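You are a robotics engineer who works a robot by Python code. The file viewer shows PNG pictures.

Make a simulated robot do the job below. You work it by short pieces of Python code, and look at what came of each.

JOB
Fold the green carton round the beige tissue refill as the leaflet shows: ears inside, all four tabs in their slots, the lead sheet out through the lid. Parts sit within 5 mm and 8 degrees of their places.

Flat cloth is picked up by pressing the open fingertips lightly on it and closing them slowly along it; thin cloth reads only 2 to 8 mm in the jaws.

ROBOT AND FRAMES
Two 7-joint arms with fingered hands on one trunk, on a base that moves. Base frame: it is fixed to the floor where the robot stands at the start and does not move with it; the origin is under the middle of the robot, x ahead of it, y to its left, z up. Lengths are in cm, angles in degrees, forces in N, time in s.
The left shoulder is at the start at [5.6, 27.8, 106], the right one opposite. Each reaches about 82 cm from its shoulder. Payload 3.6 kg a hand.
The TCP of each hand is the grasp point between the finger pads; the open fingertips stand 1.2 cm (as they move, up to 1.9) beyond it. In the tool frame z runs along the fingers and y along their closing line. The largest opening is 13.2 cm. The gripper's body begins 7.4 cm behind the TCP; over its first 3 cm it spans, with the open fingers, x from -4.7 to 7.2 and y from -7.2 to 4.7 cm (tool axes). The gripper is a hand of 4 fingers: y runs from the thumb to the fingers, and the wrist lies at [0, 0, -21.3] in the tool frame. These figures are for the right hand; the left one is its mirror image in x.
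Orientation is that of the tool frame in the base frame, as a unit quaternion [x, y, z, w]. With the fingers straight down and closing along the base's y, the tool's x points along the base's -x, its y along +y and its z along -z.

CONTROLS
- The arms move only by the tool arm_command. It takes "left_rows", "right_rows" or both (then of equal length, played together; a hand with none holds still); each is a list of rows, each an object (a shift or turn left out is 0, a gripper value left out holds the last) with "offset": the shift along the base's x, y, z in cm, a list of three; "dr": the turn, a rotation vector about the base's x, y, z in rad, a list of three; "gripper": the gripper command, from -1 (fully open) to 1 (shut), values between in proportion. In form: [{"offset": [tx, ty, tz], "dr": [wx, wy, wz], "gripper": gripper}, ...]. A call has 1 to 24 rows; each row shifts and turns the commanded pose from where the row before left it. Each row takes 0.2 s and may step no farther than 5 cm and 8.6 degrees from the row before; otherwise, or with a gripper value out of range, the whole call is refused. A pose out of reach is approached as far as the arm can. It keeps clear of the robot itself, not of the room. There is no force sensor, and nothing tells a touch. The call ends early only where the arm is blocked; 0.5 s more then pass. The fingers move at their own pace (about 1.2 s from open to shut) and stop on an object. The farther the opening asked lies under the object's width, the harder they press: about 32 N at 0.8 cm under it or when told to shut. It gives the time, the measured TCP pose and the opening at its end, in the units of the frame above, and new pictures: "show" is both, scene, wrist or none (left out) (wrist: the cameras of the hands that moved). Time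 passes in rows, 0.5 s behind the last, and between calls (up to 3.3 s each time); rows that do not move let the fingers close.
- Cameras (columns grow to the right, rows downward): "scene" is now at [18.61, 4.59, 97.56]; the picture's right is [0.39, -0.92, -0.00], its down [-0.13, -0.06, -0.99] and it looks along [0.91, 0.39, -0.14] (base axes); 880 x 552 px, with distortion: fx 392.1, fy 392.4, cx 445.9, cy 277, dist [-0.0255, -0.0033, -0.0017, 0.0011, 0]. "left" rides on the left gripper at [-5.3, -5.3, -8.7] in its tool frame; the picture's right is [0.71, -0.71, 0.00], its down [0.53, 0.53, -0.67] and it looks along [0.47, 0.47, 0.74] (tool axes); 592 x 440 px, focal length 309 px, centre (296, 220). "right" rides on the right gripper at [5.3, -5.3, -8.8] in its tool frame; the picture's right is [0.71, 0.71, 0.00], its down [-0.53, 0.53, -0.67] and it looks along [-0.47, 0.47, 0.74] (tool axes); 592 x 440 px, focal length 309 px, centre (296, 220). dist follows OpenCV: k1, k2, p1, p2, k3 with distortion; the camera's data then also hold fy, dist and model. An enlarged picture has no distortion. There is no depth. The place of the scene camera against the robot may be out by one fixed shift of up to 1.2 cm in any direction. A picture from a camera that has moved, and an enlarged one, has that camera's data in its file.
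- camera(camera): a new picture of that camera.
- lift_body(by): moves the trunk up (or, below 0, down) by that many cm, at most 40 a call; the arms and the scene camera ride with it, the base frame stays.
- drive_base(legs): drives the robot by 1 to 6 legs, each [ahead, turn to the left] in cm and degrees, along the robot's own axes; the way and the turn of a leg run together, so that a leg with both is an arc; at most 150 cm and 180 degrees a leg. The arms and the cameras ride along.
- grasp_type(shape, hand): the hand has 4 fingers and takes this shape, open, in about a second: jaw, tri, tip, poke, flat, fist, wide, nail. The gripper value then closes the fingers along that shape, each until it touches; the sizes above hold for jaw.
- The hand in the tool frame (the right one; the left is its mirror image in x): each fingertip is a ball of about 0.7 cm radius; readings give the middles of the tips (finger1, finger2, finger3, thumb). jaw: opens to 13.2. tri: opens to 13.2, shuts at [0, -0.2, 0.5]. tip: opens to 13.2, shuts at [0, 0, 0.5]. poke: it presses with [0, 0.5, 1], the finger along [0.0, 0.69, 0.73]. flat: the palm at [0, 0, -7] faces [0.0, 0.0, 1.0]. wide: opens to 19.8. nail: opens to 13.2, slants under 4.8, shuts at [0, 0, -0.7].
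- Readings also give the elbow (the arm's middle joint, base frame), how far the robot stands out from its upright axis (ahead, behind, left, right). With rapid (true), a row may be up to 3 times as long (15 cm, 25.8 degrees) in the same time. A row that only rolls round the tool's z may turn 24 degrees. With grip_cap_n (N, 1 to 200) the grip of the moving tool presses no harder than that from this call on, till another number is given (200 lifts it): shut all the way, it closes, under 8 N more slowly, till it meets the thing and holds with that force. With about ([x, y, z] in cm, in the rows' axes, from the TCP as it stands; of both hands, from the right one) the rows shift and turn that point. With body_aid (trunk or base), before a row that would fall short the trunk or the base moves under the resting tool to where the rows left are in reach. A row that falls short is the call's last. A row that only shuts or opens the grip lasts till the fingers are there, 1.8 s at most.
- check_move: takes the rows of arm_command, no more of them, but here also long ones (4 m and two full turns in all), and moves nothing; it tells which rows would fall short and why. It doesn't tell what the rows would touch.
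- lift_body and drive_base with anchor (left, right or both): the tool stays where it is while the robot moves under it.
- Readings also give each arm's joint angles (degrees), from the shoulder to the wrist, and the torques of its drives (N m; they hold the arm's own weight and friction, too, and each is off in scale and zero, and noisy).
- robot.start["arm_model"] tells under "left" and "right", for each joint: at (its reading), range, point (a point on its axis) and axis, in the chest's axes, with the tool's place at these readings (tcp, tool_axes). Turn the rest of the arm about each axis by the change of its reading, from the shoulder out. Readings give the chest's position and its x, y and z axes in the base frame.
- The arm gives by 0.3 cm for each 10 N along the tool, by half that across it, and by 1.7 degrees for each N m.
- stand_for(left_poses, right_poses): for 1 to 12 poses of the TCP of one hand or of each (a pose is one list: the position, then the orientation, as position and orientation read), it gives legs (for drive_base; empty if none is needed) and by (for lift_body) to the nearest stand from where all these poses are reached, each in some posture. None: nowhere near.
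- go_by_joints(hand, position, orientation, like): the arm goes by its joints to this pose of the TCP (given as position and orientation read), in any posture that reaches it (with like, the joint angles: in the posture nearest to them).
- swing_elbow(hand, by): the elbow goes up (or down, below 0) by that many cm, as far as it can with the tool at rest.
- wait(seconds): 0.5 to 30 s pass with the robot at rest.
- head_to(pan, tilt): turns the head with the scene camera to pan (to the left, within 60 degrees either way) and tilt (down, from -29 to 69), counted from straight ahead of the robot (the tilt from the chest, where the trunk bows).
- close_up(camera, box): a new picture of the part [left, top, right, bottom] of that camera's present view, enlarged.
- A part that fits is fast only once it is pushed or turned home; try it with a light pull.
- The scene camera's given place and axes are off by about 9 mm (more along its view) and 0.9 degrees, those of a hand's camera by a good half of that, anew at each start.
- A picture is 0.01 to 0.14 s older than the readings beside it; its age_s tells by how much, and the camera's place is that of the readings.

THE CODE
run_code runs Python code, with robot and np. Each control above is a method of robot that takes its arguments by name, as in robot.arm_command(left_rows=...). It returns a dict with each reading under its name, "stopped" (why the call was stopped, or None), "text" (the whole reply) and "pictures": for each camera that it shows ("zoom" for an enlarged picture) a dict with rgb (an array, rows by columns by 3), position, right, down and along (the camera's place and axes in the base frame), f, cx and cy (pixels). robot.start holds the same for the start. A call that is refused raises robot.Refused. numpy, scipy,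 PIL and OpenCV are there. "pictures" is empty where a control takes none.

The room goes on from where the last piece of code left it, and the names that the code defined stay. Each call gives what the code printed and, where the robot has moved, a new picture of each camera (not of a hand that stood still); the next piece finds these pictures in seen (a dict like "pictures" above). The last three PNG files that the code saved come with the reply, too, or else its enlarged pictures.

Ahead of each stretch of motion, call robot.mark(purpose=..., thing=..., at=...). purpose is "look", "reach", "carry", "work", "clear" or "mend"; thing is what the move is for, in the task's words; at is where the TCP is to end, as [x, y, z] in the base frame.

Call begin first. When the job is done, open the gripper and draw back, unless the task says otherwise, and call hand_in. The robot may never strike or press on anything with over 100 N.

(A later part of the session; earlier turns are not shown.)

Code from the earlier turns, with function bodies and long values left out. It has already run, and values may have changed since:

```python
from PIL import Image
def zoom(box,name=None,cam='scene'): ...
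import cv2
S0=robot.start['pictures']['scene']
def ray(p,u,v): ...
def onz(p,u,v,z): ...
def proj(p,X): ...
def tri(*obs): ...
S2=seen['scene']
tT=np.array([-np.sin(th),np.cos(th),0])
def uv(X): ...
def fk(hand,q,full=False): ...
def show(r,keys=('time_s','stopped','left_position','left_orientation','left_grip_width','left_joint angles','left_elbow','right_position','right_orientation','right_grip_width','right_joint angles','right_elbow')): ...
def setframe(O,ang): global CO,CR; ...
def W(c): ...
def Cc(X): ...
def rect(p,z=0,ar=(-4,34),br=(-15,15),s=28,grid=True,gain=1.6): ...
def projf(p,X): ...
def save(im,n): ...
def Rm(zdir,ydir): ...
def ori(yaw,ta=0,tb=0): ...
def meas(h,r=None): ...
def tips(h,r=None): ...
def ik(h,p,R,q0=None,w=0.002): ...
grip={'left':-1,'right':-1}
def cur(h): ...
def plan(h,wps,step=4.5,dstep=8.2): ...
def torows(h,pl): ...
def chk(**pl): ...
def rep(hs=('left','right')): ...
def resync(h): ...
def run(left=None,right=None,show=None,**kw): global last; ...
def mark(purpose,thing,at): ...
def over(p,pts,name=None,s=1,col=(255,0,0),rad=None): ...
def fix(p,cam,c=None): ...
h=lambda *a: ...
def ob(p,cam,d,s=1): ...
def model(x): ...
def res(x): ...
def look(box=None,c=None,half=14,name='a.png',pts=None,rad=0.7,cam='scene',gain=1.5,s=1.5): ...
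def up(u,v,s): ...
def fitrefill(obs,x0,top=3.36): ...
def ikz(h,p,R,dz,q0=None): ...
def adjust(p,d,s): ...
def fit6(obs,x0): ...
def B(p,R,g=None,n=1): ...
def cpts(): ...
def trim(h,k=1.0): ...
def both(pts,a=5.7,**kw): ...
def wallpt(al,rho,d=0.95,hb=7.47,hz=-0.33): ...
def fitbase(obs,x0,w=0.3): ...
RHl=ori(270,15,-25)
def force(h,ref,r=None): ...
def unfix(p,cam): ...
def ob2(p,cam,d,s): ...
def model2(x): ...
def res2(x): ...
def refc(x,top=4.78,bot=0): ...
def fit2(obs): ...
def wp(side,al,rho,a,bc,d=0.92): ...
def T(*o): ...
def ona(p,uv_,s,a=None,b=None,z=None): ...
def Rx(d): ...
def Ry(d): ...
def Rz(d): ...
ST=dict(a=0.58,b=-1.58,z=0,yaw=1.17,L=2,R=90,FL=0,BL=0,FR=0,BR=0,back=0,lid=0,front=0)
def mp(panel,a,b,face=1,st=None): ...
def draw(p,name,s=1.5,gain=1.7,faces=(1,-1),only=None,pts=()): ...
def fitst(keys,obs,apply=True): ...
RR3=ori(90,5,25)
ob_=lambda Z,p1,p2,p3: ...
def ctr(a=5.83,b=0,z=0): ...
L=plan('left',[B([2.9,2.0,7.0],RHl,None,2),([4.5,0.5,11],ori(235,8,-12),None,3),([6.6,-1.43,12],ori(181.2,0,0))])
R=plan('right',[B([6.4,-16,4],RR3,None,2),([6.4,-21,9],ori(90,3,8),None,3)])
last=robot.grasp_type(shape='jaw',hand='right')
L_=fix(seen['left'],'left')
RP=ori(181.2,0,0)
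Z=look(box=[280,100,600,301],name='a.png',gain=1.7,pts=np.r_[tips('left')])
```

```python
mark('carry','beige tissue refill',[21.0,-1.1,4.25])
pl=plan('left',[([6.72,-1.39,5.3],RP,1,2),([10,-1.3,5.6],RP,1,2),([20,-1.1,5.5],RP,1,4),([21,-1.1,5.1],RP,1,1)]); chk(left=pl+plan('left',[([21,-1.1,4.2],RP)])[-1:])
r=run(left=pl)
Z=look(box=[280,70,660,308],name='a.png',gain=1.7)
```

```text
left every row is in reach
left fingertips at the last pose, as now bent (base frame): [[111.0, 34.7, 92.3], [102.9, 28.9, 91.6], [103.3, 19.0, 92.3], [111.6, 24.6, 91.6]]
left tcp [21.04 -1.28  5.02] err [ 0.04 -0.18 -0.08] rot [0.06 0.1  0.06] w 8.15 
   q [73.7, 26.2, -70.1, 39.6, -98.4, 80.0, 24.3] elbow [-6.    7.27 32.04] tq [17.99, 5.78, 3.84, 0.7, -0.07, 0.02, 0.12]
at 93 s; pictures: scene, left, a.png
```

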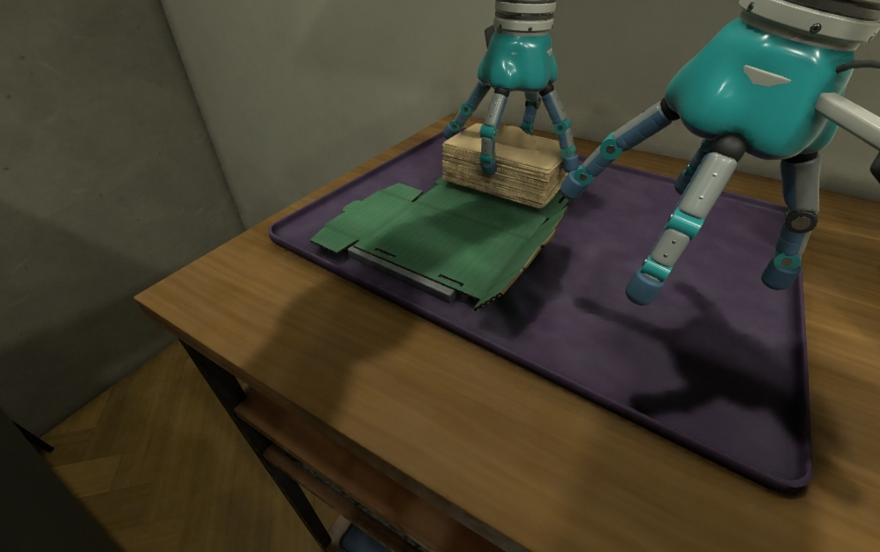

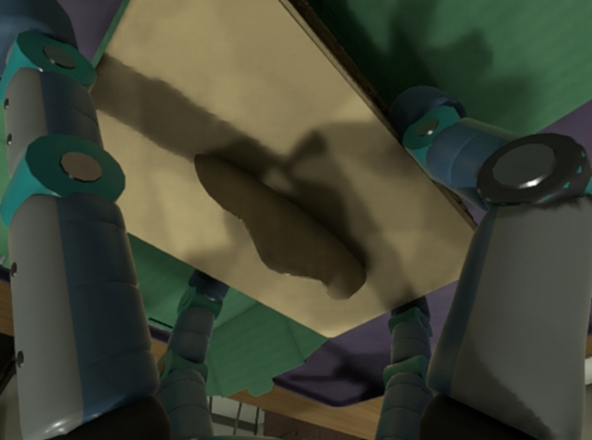

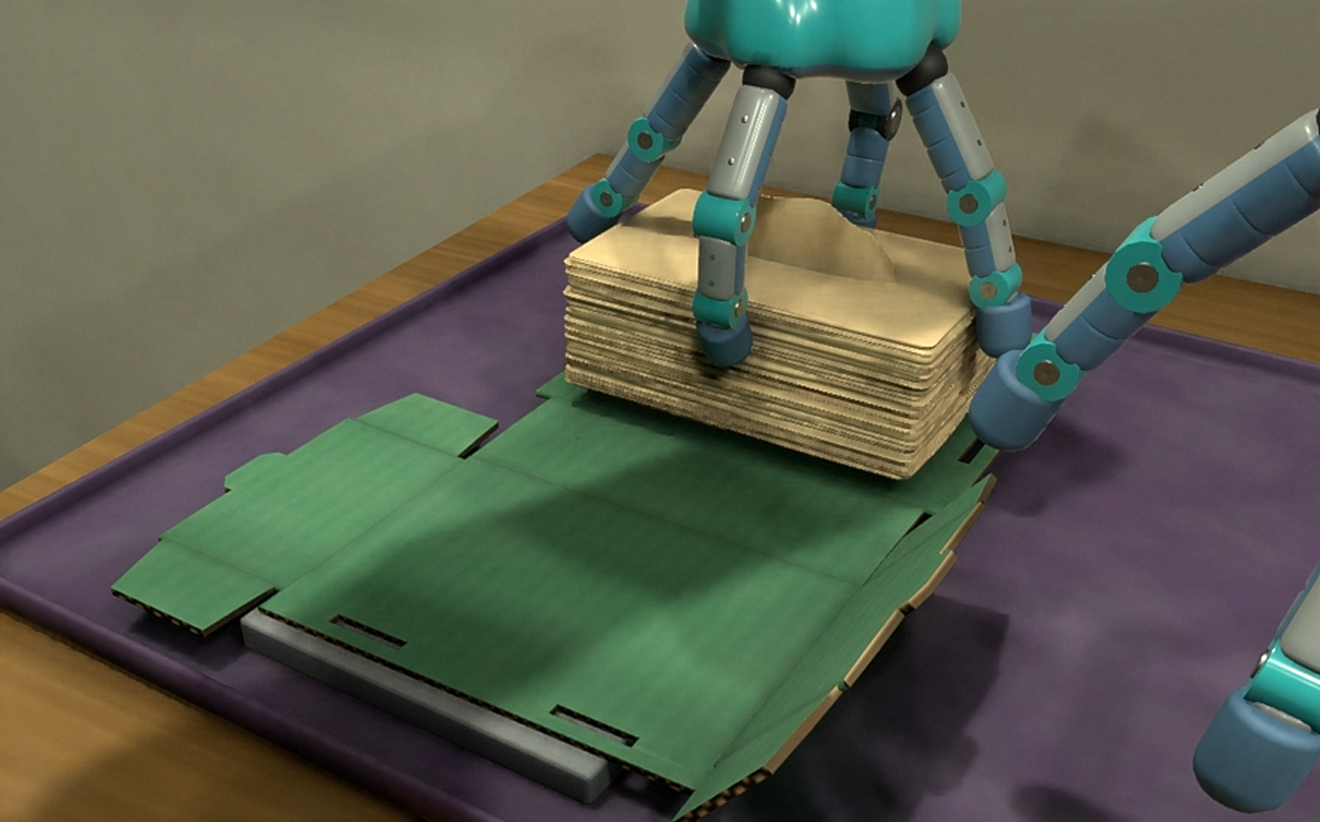

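```python
print(last['left_fingertips'])
r=run(left=plan('left',[([21,-1.1,4.25],RP,1,2)]))
print(last['left_fingertips'])
mark('clear','beige tissue refill',[10,9,12])
r=run(left=plan('left',[(None,None,-0.8,1)]))
print(last['left_fingertips'])
RL=ori(270,0,-25)
pl=plan('left',[([20.8,-1.0,9.5],RP,-0.8,2),([16,4,12],ori(215,0,-7),-0.8),([8,13,12],ori(260,0,-18),-0.8)])
r=run(left=pl)
last=robot.grasp_type(shape='poke',hand='left'); grip['left']=-1
Z=look(box=[250,70,660,327],name='a.png',gain=1.7)
RHr=ori(90,6,5)
for b in(-3.3,-4):
    tip=ctr(5.8,b,0.75); p=tip-RHr@np.array([0,7.2,0.55]); print(p,[p+RHr@np.array(t) for t in last['right_fingertips']])
    chk(right=plan('right',[(p+[0,0,8],RHr),(p,RHr)]))
```

```text
[[-8.59, 0.03, -0.04], [0.05, 4.72, 0.48], [7.66, -0.01, 0.3], [-0.03, -5.06, 0.52]]
left tcp [21.21 -1.02  4.2 ] err [ 0.21  0.08 -0.05] rot [ 0.26 -0.02  0.06] w 8.16 
   q [73.2, 25.1, -70.3, 37.6, -98.6, 78.9, 23.3] elbow [-6.33  6.75 31.54] tq [17.25, 5.4, 3.97, 0.73, 0.08, -0.02, 0.17]
[[-8.59, 0.03, -0.04], [0.05, 4.72, 0.48], [7.66, -0.01, 0.3], [-0.03, -5.06, 0.52]]
left tcp [21.16 -1.    4.19] err [ 0.16  0.1  -0.06] rot [ 0.26 -0.02  0.22] w 11.97 
   q [73.1, 25.2, -70.3, 37.8, -98.6, 79.0, 23.5] elbow [-6.2   6.81 31.48] tq [17.28, 5.21, 3.98, 0.61, 0.05, 0.03, 0.12]
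[[-9.28, -0.04, -0.62], [0.0, 6.65, 0.58], [9.57, -0.07, -0.86], [0.02, -6.54, 0.49]]
left tcp [ 7.97 13.01 11.95] err [-0.03  0.01 -0.05] rot [ 0.11 -0.12  0.22] w 11.97 
   q [55.0, 69.4, -55.7, 84.9, -78.9, 78.7, 99.8] elbow [-19.84  27.44  35.12] tq [12.75, 7.81, 5.69, -0.03, 0.13, 0.05, 0.13]
[  6.58 -11.95   0.67] [array([ -0.66, -11.83,  -0.56]), array([ 6.62, -4.58,  0.82]), array([ 13.78, -11.96,   0.96]), array([  6.75, -19.19,  -0.39])]
right right hand would fall short: row 5 (row 5: the arm would meet the robot's body; short by 2.0 cm and 0.0 degrees; the last pose is in reach with the trunk moved by -10.0 cm; with body_aid the robot looks for a place from which the rows are in reach)
right fingertips at the last pose, as now bent (base frame): [[82.9, 27.3, 87.5], [92.6, 30.4, 88.9], [95.6, 20.6, 89.0], [86.0, 17.5, 87.6]]
[  6.59 -12.65   0.67] [array([ -0.65, -12.53,  -0.56]), array([ 6.63, -5.28,  0.82]), array([ 13.79, -12.66,   0.96]), array([  6.76, -19.89,  -0.39])]
right every row is in reach
right fingertips at the last pose, as now bent (base frame): [[82.6, 26.7, 87.5], [92.3, 29.8, 88.9], [95.3, 20.0, 89.0], [85.7, 16.8, 87.6]]
at 100 s; pictures: scene, left, a.png
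```

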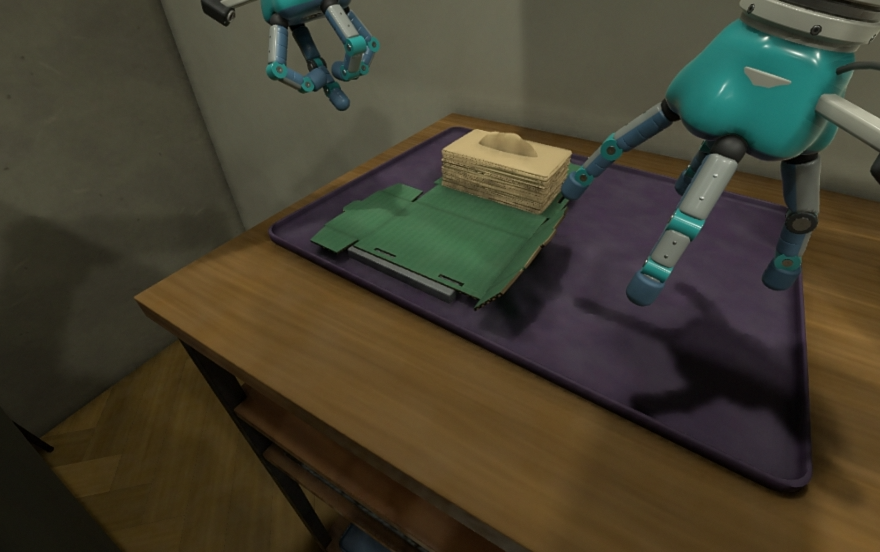

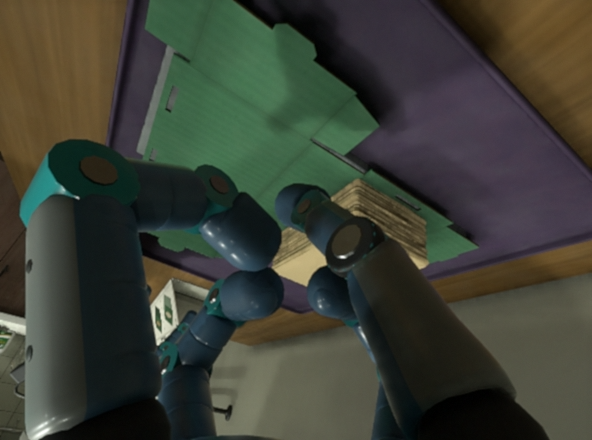

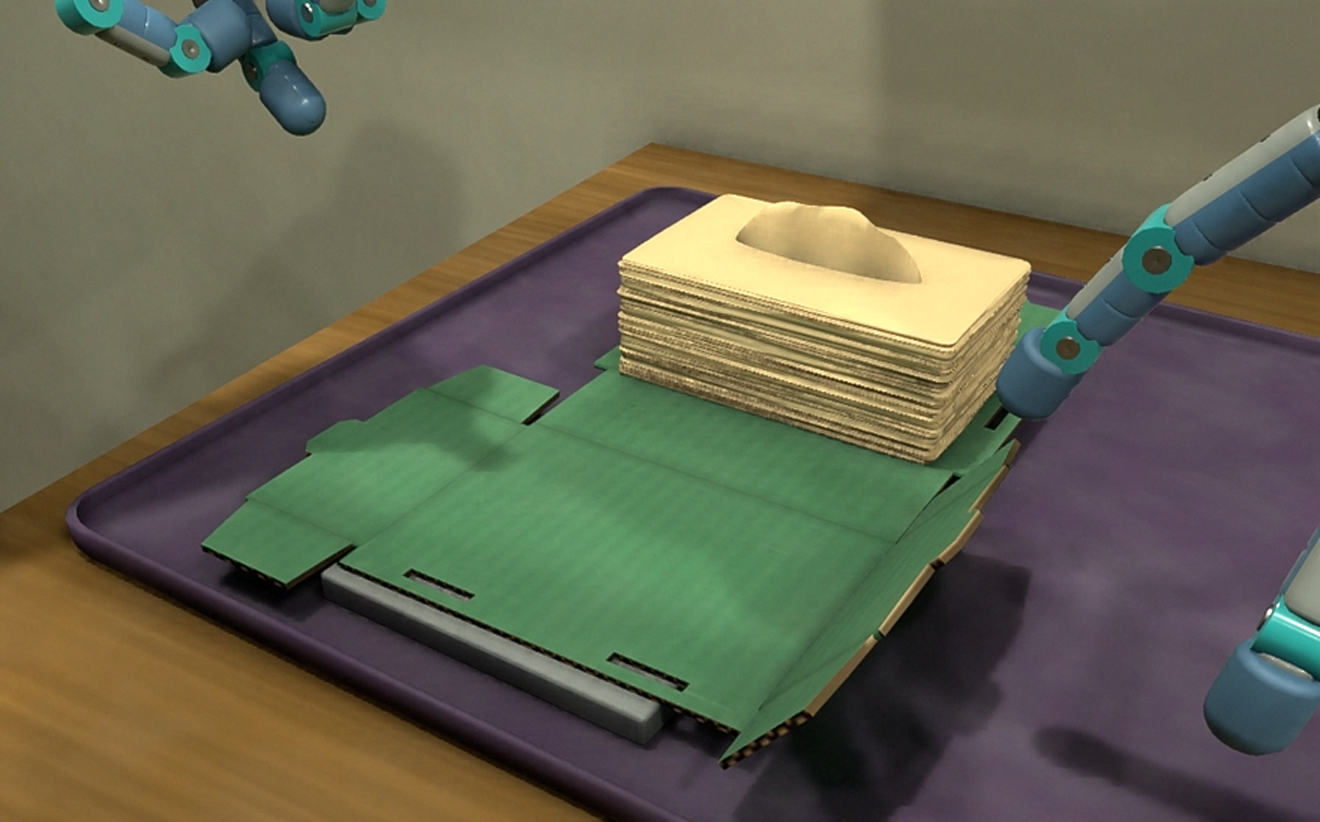

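```python
fitst(['a','b','yaw','L'],[(Z,('base',0,7.6,1),(338,562),1.5),(Z,('base',0,-7.6,1),(740,729),1.5),(Z,('lid',16.46,8.32,1),(595,364),1.5),(Z,('FL',-1.9,12.06,1),(201,545),1.5),(Z,('BL',13.6,12.06,1),(484,365),1.5),(Z,('BL',13.6,8.19,1),(558,389),1.5)])
last=robot.grasp_type(shape='wide',hand='right'); grip['right']=-1; print(last['right_fingertips'])
RHr=ori(91.2,3,3)
tipR=ctr(5.8,-1.9,0.75); pR=tipR-RHr@np.array(last['right_fingertips'][1]); print(pR,[pR+RHr@np.array(t) for t in last['right_fingertips']])
plR=plan('right',[(pR+[0,-2,6],RHr),(pR+[0,-0.3,2.5],RHr,None,2),(pR+[0,0,0.5],RHr,None,2)])
def wq(side,al,rho,d=0.92,a=5.83):
    t=np.radians(al); return ctr(a,side*(7.6+rho*np.cos(t)+d*np.sin(t)),-0.13+rho*np.sin(t)-d*np.cos(t))
RL=ori(271.2,0,-25)
plL=plan('left',[B(ctr(5.83,15.8,4),RL),B(ctr(5.83,15.2,0.3),RL,None,2),B(ctr(5.83,14.9,-0.5),RL,None,1)])
chk(left=plL,right=plR+plan('right',[(pR+[0,0,-0.8],RHr)])[-1:])
```

```text
res [ 0.6 -1.1  0.   0.8 -0.1 -0.8  0.1 -0.3 -1.   0.2  0.3  1.2]
{'a': 0.7, 'b': -1.53, 'yaw': 1.08, 'L': 0.83}
[[10.15, -0.03, -1.48], [0.05, 10.39, -1.74], [-10.14, 0.0, -1.51], [-0.06, -10.24, -1.7]]
[  6.9  -13.61  -1.51] [array([ -3.31, -13.91,  -0.58]), array([ 6.53, -3.32,  0.75]), array([ 16.95, -13.49,   0.53]), array([  7.1 , -23.92,  -0.34])]
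left every row is in reach
left fingertips at the last pose, as now bent (base frame): [[99.5, 48.6, 90.3], [100.5, 46.2, 91.1], [103.0, 46.8, 90.3], [100.6, 46.5, 87.3]]
right right hand would fall short: row 5, 6, 7 (row 5: the arm would meet the robot's body; short by 0.5 cm and 0.0 degrees; the last pose is in reach with the trunk moved by -10.0 cm; with body_aid the robot looks for a place from which the rows are in reach)
right fingertips at the last pose, as now bent (base frame): [[79.5, 26.8, 86.7], [93.2, 31.6, 88.0], [97.8, 17.8, 87.8], [84.1, 13.0, 86.9]]
at 101 s; pictures: scene, right
```

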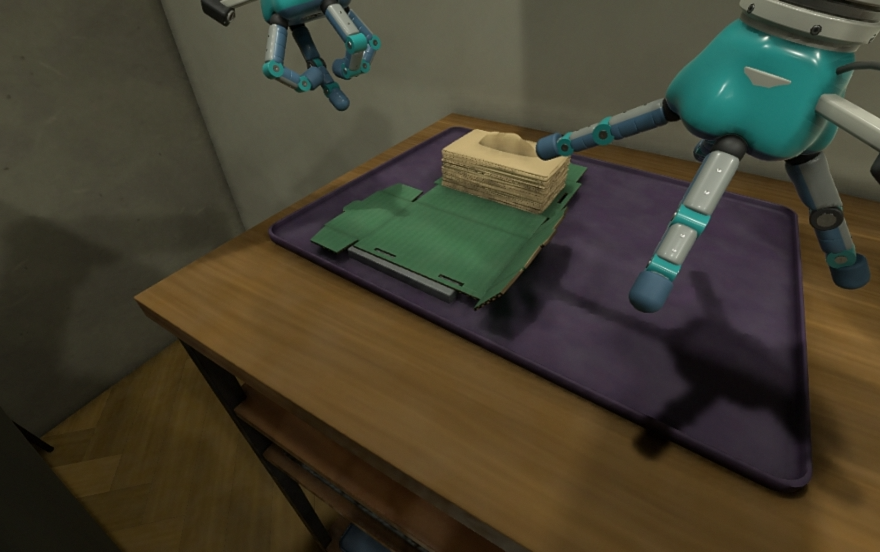

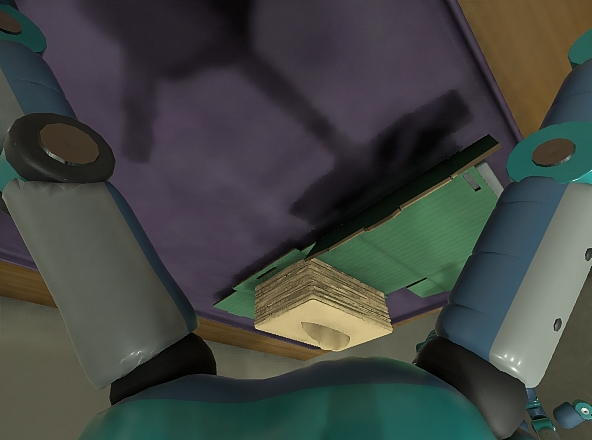

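```python
def ok(h,pl):
    t=robot.check_move(**{h+'_rows':torows(h,pl)})['text']; return 'OK' if 'every row is in reach' in t else t.split('\n')[0][:150]
f2=np.array(last['right_fingertips'][1])
for a,b,ta,tb in[(4.6,-2.0,0,3),(4.6,-2.4,0,2),(4.6,-2.0,2,2),(4.6,-2.6,0,2),(4.6,-3,0,2)]:
    Rr=ori(91.2,ta,tb); p=ctr(a,b,0.75)-Rr@f2
    print(a,b,ta,tb,p,[round((p+Rr@np.array(t))[2]-0.8,2) for t in last['right_fingertips']],ok('right',plan('right',[(p+[0,-2,6],Rr),(p+[0,0,-0.8],Rr)])))
print('rim',[ona(Z,v,1.5,z=-0.75) for v in[(300,668),(560,798)]], 'leftrim',[ona(Z,v,1.5,z=-0.75) for v in[(150,458),(400,320)]])
```

```text
4.6 -2.0 0 3 [  5.6  -13.73  -1.53] [np.float64(-0.87), np.float64(-0.05), np.float64(-0.81), np.float64(-1.17)] right hand would fall short: row 4 (row 4: the arm would meet the robot's body; short by 1.4 cm and 0.0 degrees; the last pose is in reach with the tr
4.6 -2.4 0 2 [  5.61 -14.17  -1.35] [np.float64(-0.68), np.float64(-0.05), np.float64(-0.63), np.float64(-0.81)] right hand would fall short: row 4 (row 4: the arm would meet the robot's body; short by 1.2 cm and 0.0 degrees; the last pose is in reach with the tr
4.6 -2.0 2 2 [  5.67 -13.77  -1.34] [np.float64(-1.03), np.float64(-0.05), np.float64(-0.27), np.float64(-0.79)] right hand would fall short: row 4 (row 4: the arm would meet the robot's body; short by 1.2 cm and 0.0 degrees; the last pose is in reach with the tr
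4.6 -2.6 0 2 [  5.61 -14.37  -1.35] [np.float64(-0.68), np.float64(-0.05), np.float64(-0.63), np.float64(-0.81)] right hand would fall short: row 4 (row 4: the arm would meet the robot's body; short by 0.9 cm and 0.0 degrees; the last pose is in reach with the tr
4.6 -3 0 2 [  5.62 -14.77  -1.35] [np.float64(-0.68), np.float64(-0.05), np.float64(-0.63), np.float64(-0.81)] OK
rim [array([-3.58,  3.9 , -0.75]), array([-3.57, -6.  , -0.75])] leftrim [array([ 2.15, 17.6 , -0.75]), array([16.67, 17.77, -0.75])]
at 101 s; pictures: scene
```

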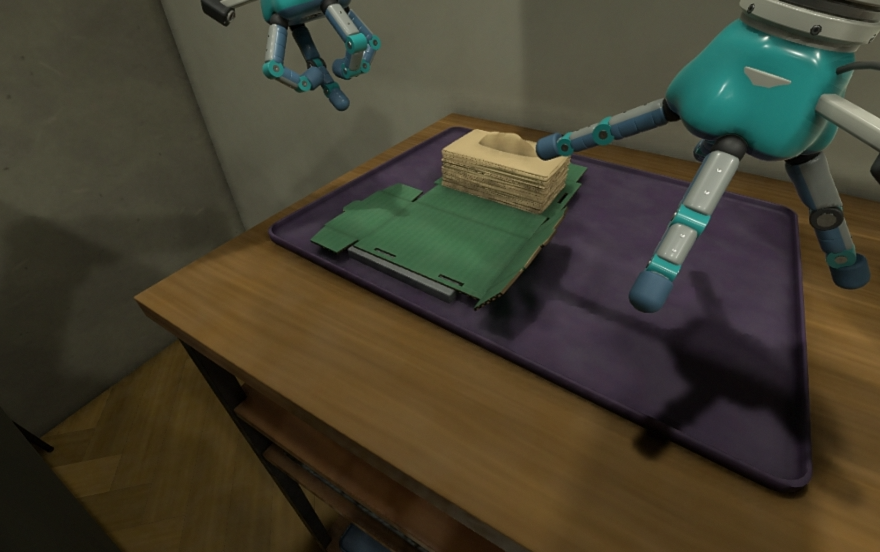

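```python
RHr=ori(91.2,0,1.5)
for b in(-3.1,-3.3,-3.5,-3.7):
    pR=ctr(4.1,b,0.75)-RHr@f2
    plR=plan('right',[(pR+[0,-2,6],RHr),(pR+[0,-0.3,2.5],RHr,None,2),(pR+[0,0,0.4],RHr,None,2),(pR+[0,0,-0.65],RHr,None,2)])
    o=ok('right',plR); print(b,o)
    if o=='OK': break
ref=last
mark('reach','green carton (hold the base, lift the left end wall)',pR)
if o=='OK':
    r=run(left=plL,right=plR); print(tips('right'),tips('left')[3],force('right',ref))
    Z=look(box=[250,70,660,327],name='a.png',gain=1.7)
    ZL=look(box=[100,40,440,293],cam='left',name='b.png',s=1.5,rad=None,gain=2)
```

```text
-3.1 OK
left tcp [ 6.31 13.48 -0.13] err [ 0.06 -0.2  -0.08] rot [0.33 0.06 0.02] w 0.01 
   q [43.5, 62.5, -57.3, 73.8, -76.3, 67.9, 96.6] elbow [-20.61  26.19  28.72] tq [12.0, 8.83, 5.76, 0.78, 0.35, 0.05, 0.16]
right tcp [  5.18 -14.78  -1.82] err [0.06 0.11 0.09] rot [ 0.53 -0.07 -0.19] w 19.66 
   q [76.4, -6.3, -84.3, 44.9, 80.4, -71.0, -20.7] elbow [ -6.7  -40.19  28.42] tq [12.31, 1.86, 3.3, 0.16, -0.06, 0.04, 0.04]
[[ -5.2  -15.04  -0.18]
 [  4.96  -4.43   0.36]
 [ 15.61 -14.67  -0.11]
 [  5.31 -25.27  -0.25]] [ 6.31 13.21 -0.66] [-0.08 -0.29  6.84]
at 103 s; pictures: scene, right, left, a.png, b.png
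```

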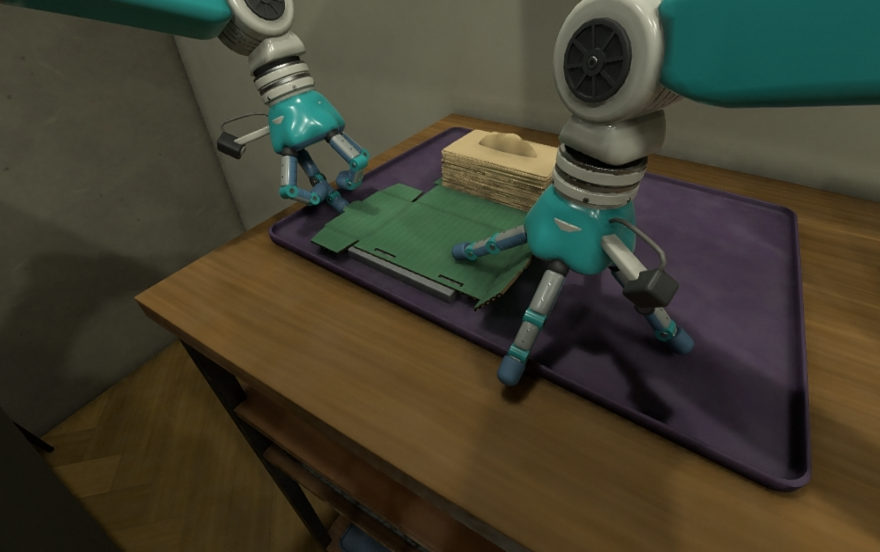

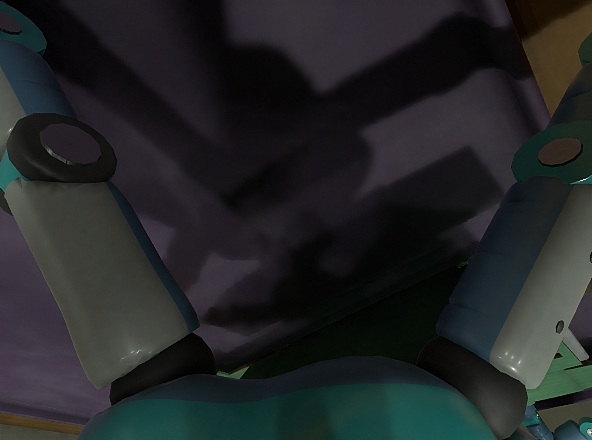

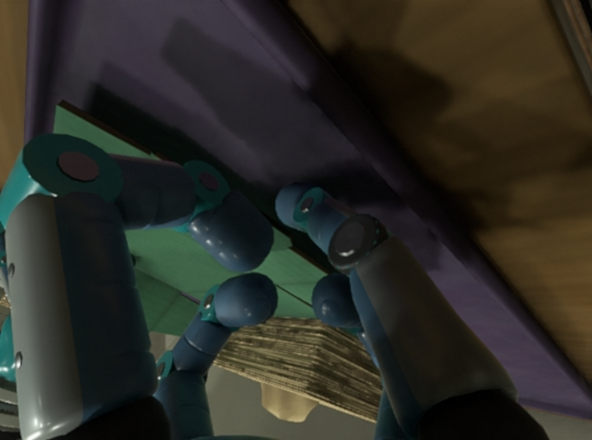

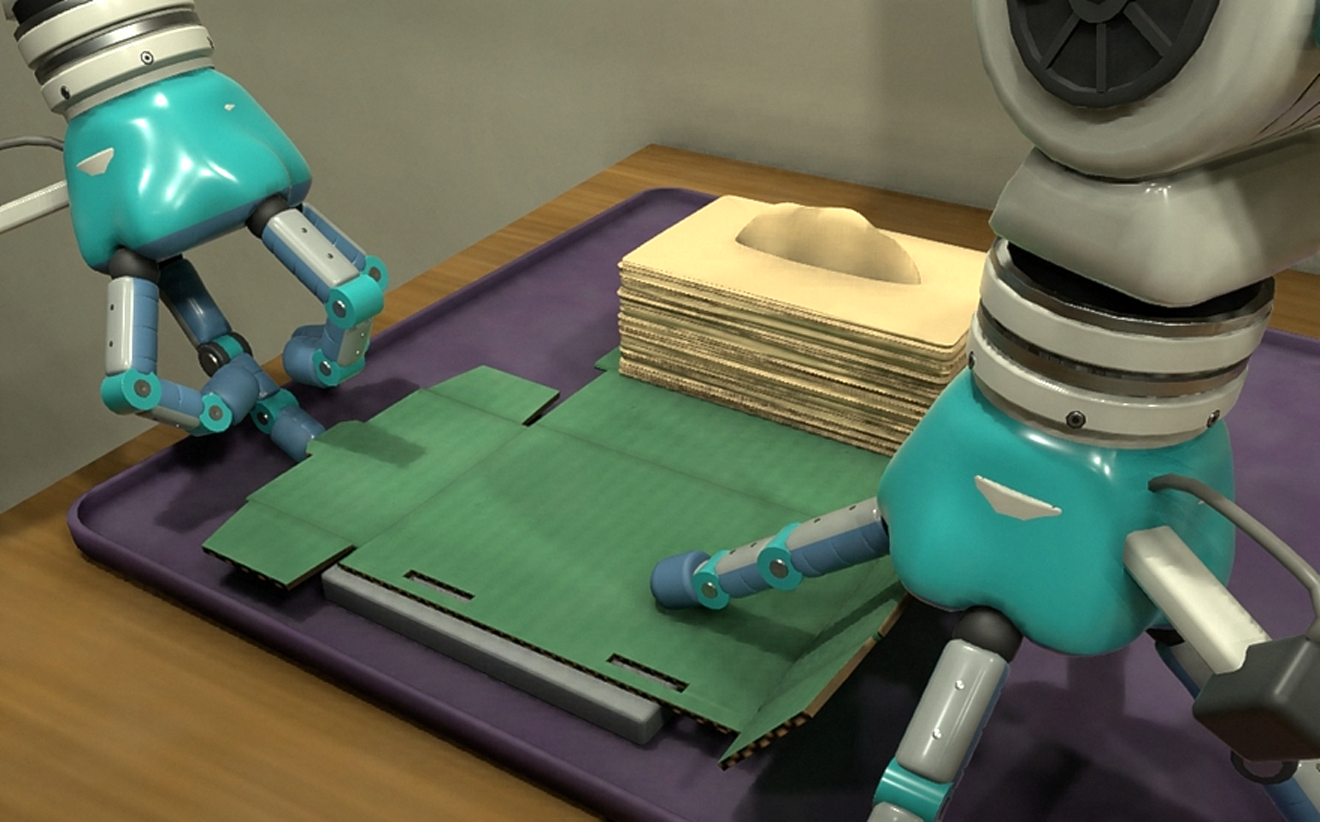

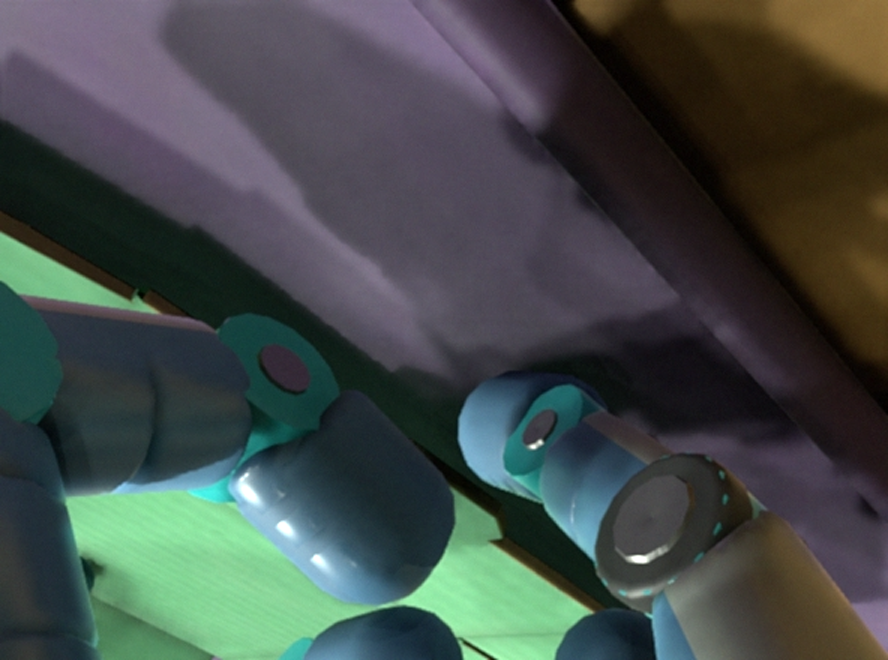

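```python
trim('left',0.6)
mark('work','left end wall of the green carton',wq(1,130,4.5))
refL=last
r=run(left=plan('left',[B(wq(1,*v),RL,None,n) for v,n in[((0,6.45,0.5),2),((8,6.3,0.65),1),((16,6.1,0.78),1),((25,5.85,0.86),1),((35,5.6,0.9),1),((45,5.4,0.9),1)]]))
print(tips('left')[3],force('left',refL),force('right',ref))
Z=look(box=[250,70,660,327],name='a.png',gain=1.7)
ZL=look(box=[100,40,440,293],cam='left',name='b.png',s=1.5,rad=None,gain=2)
```

```text
left tcp [ 6.46 10.97  3.41] err [ 0.16  0.13 -0.09] rot [ 0.3   0.17 -0.01] w 0.01 
   q [46.1, 64.7, -57.1, 81.4, -76.9, 68.9, 104.3] elbow [-20.82  27.18  30.19] tq [12.75, 8.27, 6.43, 0.77, 0.53, -0.12, 0.19]
[ 6.45 10.79  2.93] [-0.65  0.59 -1.09] [ 0.22 -0.31  8.75]
at 105 s; pictures: scene, left, a.png, b.png
```

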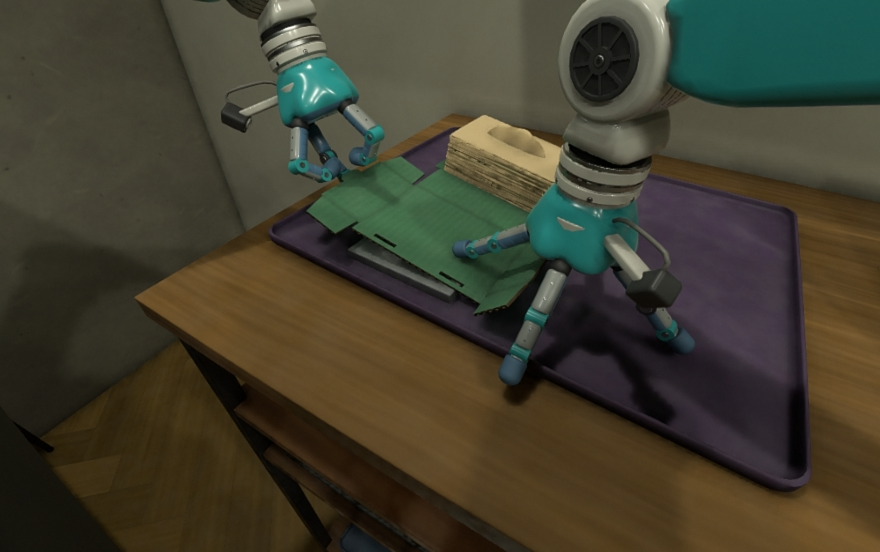

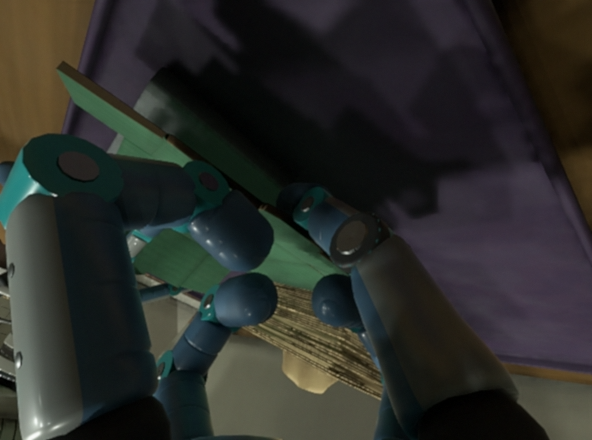

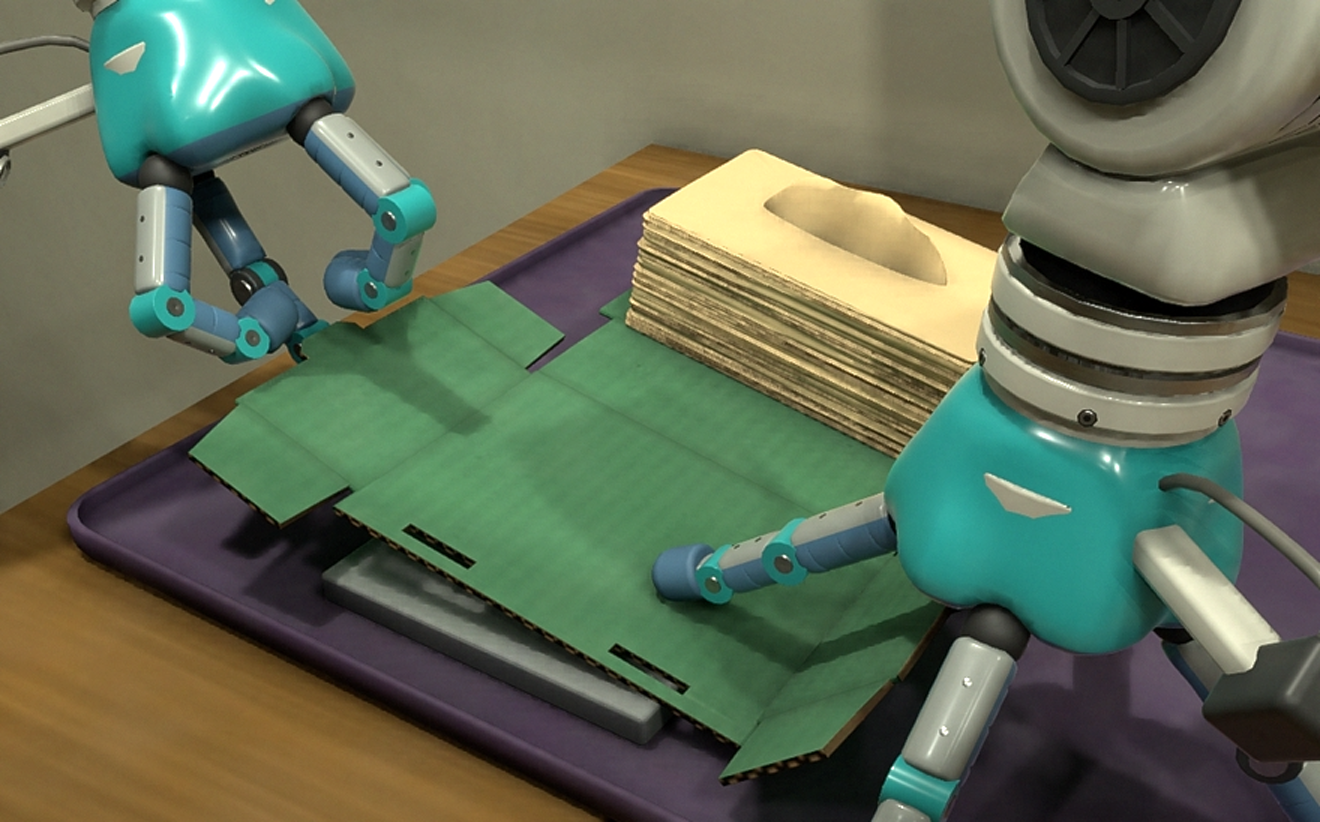

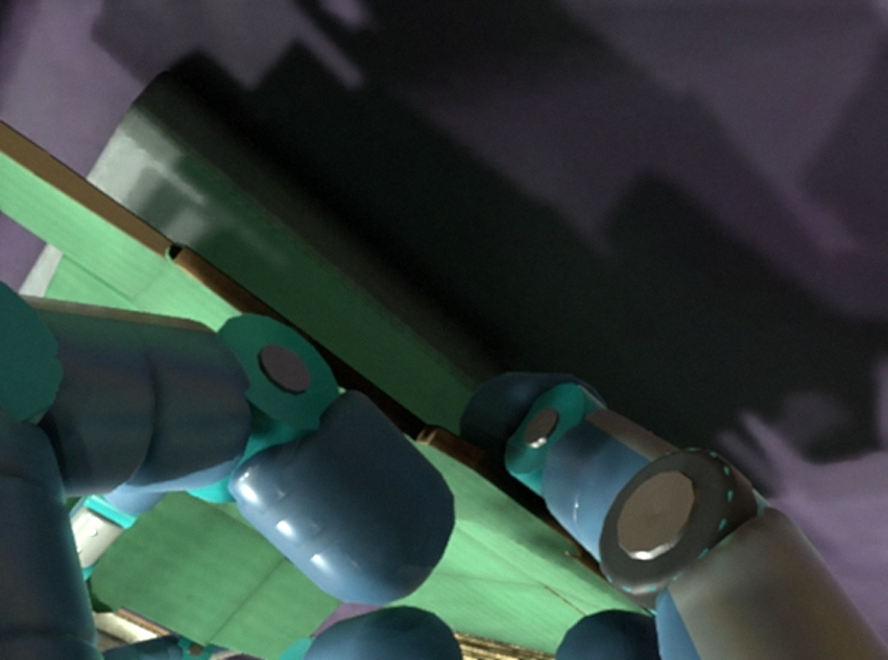

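```python
pr,_=cur('right')
R=plan('right',[(pr+[0,0,-0.45],None,None,2)])
L=plan('left',[(None,None,None,1),B(wq(1,50,4.9),RL,None,2),B(wq(1,57,4.55),RL,None,2)])
r=run(left=L,right=R)
print(tips('left')[3],tips('right'),force('left',refL),force('right',ref))
Z=look(box=[250,70,660,327],name='a.png',gain=1.7)
```

```text
left tcp [6.49 9.72 3.49] err [ 0.17  0.08 -0.15] rot [0.33 0.06 0.02] w 0.01 
   q [46.6, 64.1, -57.4, 82.7, -77.7, 68.4, 106.3] elbow [-20.34  26.59  30.37] tq [12.62, 7.57, 6.58, 1.46, 0.75, -0.2, 0.06]
right tcp [  5.35 -14.81  -1.83] err [0.23 0.09 0.53] rot [ 1.83 -0.1  -0.07] w 19.69 
   q [75.9, -5.2, -84.1, 46.4, 80.1, -69.8, -20.5] elbow [ -6.73 -41.03  28.73] tq [10.79, 0.53, 2.08, 0.16, -0.15, -0.17, 0.11]
[6.49 9.53 3.01] [[ -5.03 -15.12  -0.19]
 [  5.15  -4.41   0.69]
 [ 15.74 -14.65  -0.06]
 [  5.5  -25.33  -0.5 ]] [-0.63  2.11 -0.92] [ 0.17  0.1  11.03]
at 107 s; pictures: scene, left, a.png
```

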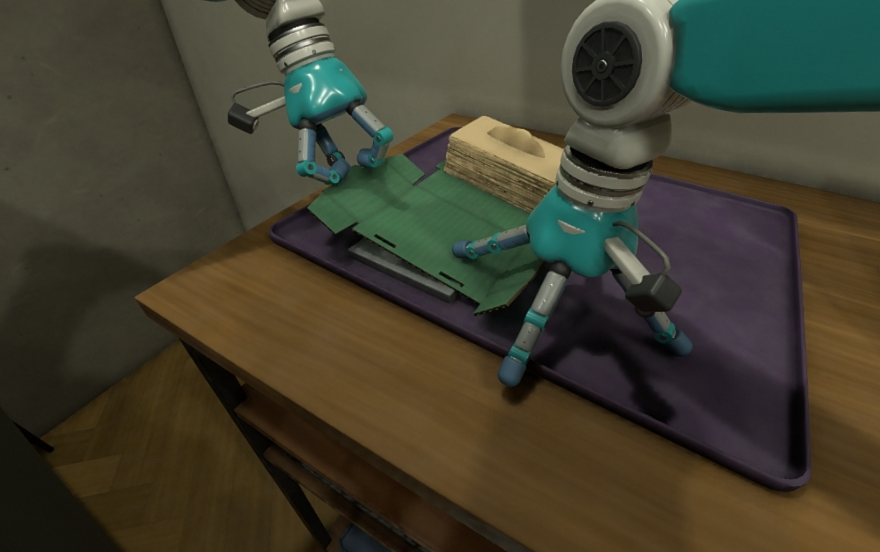

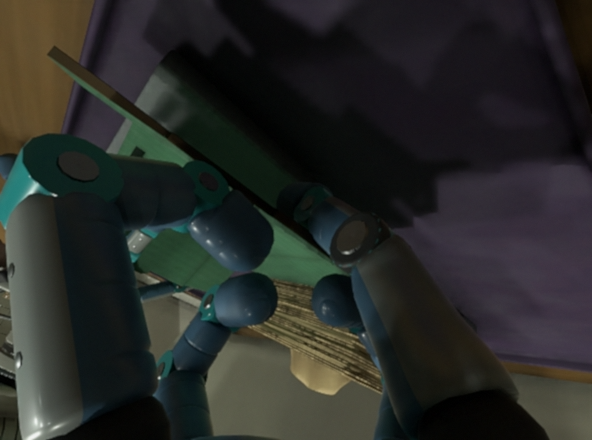

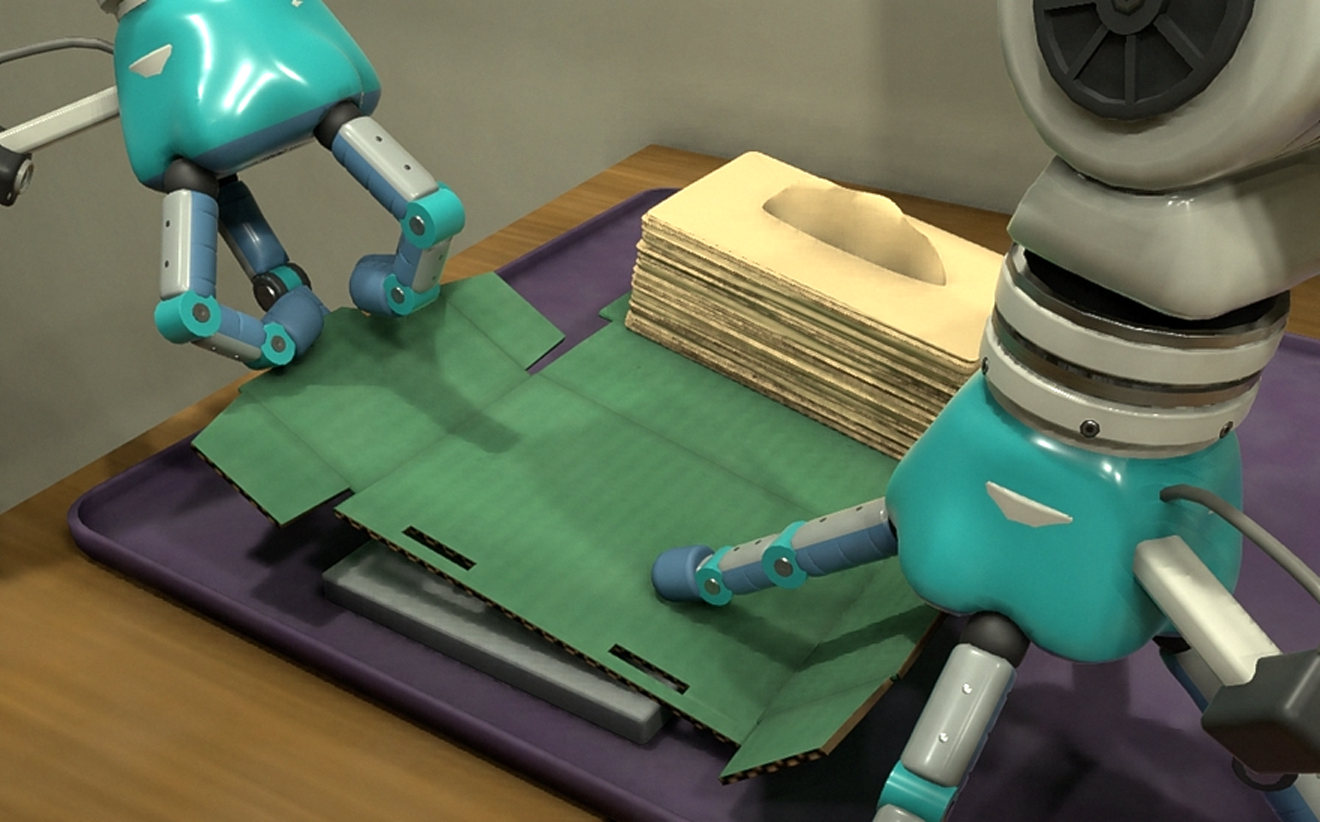

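```python
import os,glob
fs=sorted(glob.glob('*.png')); print(len(fs),fs[:40])
im=Image.open([f for f in fs if 'right' in f][0]); print(im.info)
```

```text
3 ['a.png', 'b.png', 'c.png']
Traceback (most recent call last):
  File "code70", line 4, in <module>
    im=Image.open([f for f in fs if 'right' in f][0]); print(im.info)
                  ~~~~~~~~~~~~~~~~~~~~~~~~~~~~~~~^^^
IndexError: list index out of range
at 107 s; pictures: none, as the robot has not moved
```

```python
def crop(p,box,s,g=2.5): l,t,r_,b=box; return cv2.resize(np.clip(p['rgb'][t:b,l:r_]*g,0,255).astype(np.uint8),None,fx=s,fy=s,interpolation=cv2.INTER_CUBIC)
save(np.hstack([crop(S0,[80,40,240,200],4),crop(S2,[0,50,160,210],4)]),'a.png')
for v in[(185,73),(200,75),(209,88),(150,75)]:
    o,d=ray(fix(S0,'scene'),*v); 
    for vv in(72,75):
        t=(vv-o@tT)/(d@tT); print('S0',v,uv(o+d*t))
for v in[(0,87),(20,88),(38,94),(47,108)]:
    o,d=ray(fix(S2,'scene'),*v)
    for vv in(72,80):
        t=(vv-o@tT)/(d@tT); print('S2',v,uv(o+d*t))
C=np.array(last['chest axes']).T; pts=fk('left',last['left_joint angles'],True)[2]
print([uv(C@p+last['chest position']) for p in pts[:4]])
```

```text
S0 (185, 73) [ 26.51  72.   115.28]
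S0 (185, 73) [ 27.09  75.   116.18]
S0 (200, 75) [ 28.2   72.   115.41]
S0 (200, 75) [ 28.86  75.   116.31]
S0 (209, 88) [ 29.15  72.   114.01]
S0 (209, 88) [ 29.86  75.   114.84]
S0 (150, 75) [ 22.78  72.   114.24]
S0 (150, 75) [ 23.17  75.   115.08]
S2 (0, 87) [ 26.18  72.   116.51]
S2 (0, 87) [ 27.48  80.   115.95]
S2 (20, 88) [ 27.76  72.   116.2 ]
S2 (20, 88) [ 29.27  80.   115.6 ]
S2 (38, 94) [ 29.05  72.   115.42]
S2 (38, 94) [ 30.72  80.   114.72]
S2 (47, 108) [ 29.28  72.   113.92]
S2 (47, 108) [ 30.98  80.   113.04]
[array([ 28.05,  66.94, 125.68]), array([ 29.49,  73.57, 126.26]), array([ 34.09,  81.42, 124.07]), array([ 47.22,  98.16, 118.34])]
at 107 s; pictures: a.png
```

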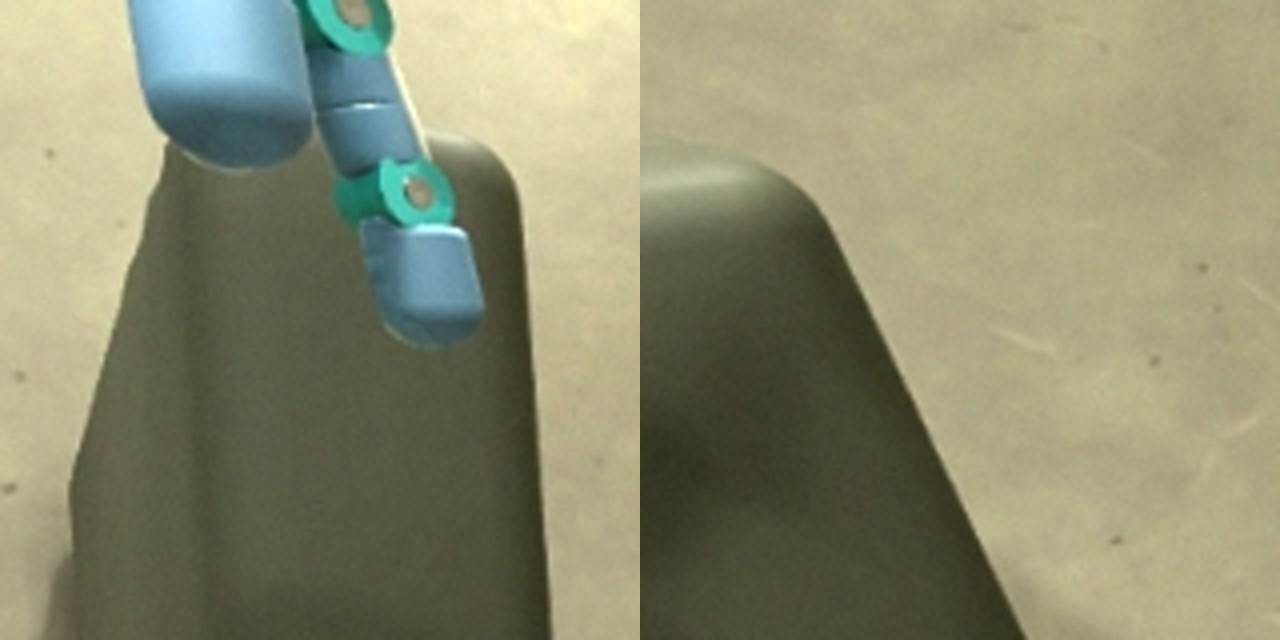

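```python
mark('mend','left end wall of the green carton',wq(1,12,5.9))
pr,_=cur('right')
L=plan('left',[B(wq(1,30,4.3),RL,None,2),B(wq(1,15,4.9),RL,None,2),B(wq(1,8,5.9,0.85),RL,None,2)])
r=run(left=L,right=plan('right',[(None,None,None,4),(pr+[0,0,-0.3],None,None,2)]))
print(tips('left')[3],tips('right'),force('left',refL),force('right',ref))
Z=look(box=[250,70,660,327],name='a.png',gain=1.7)
ZL=look(box=[100,40,440,293],cam='left',name='b.png',s=1.5,rad=None,gain=2)
```

```text
left tcp [ 6.5  12.22  0.37] err [ 0.23 -0.13  0.07] rot [0.33 0.06 0.02] w 0.01 
   q [44.1, 62.3, -57.6, 75.7, -76.9, 67.5, 99.1] elbow [-20.56  26.72  28.93] tq [11.65, 8.81, 6.04, 1.0, 0.31, 0.01, 0.12]
right tcp [  5.17 -14.75  -1.96] err [0.05 0.14 0.7 ] rot [ 1.09  0.07 -0.32] w 19.69 
   q [76.0, -6.1, -84.3, 45.1, 80.1, -70.3, -20.7] elbow [ -6.73 -40.26  28.37] tq [11.88, 0.85, 2.69, -0.04, -0.05, -0.47, -0.01]
[ 6.5  12.04 -0.11] [[ -5.24 -15.    -0.18]
 [  5.02  -4.32   0.42]
 [ 15.57 -14.62  -0.22]
 [  5.28 -25.26  -0.49]] [-0.19  0.07  0.17] [0.94 1.68 7.24]
at 108 s; pictures: scene, left, a.png, b.png
```

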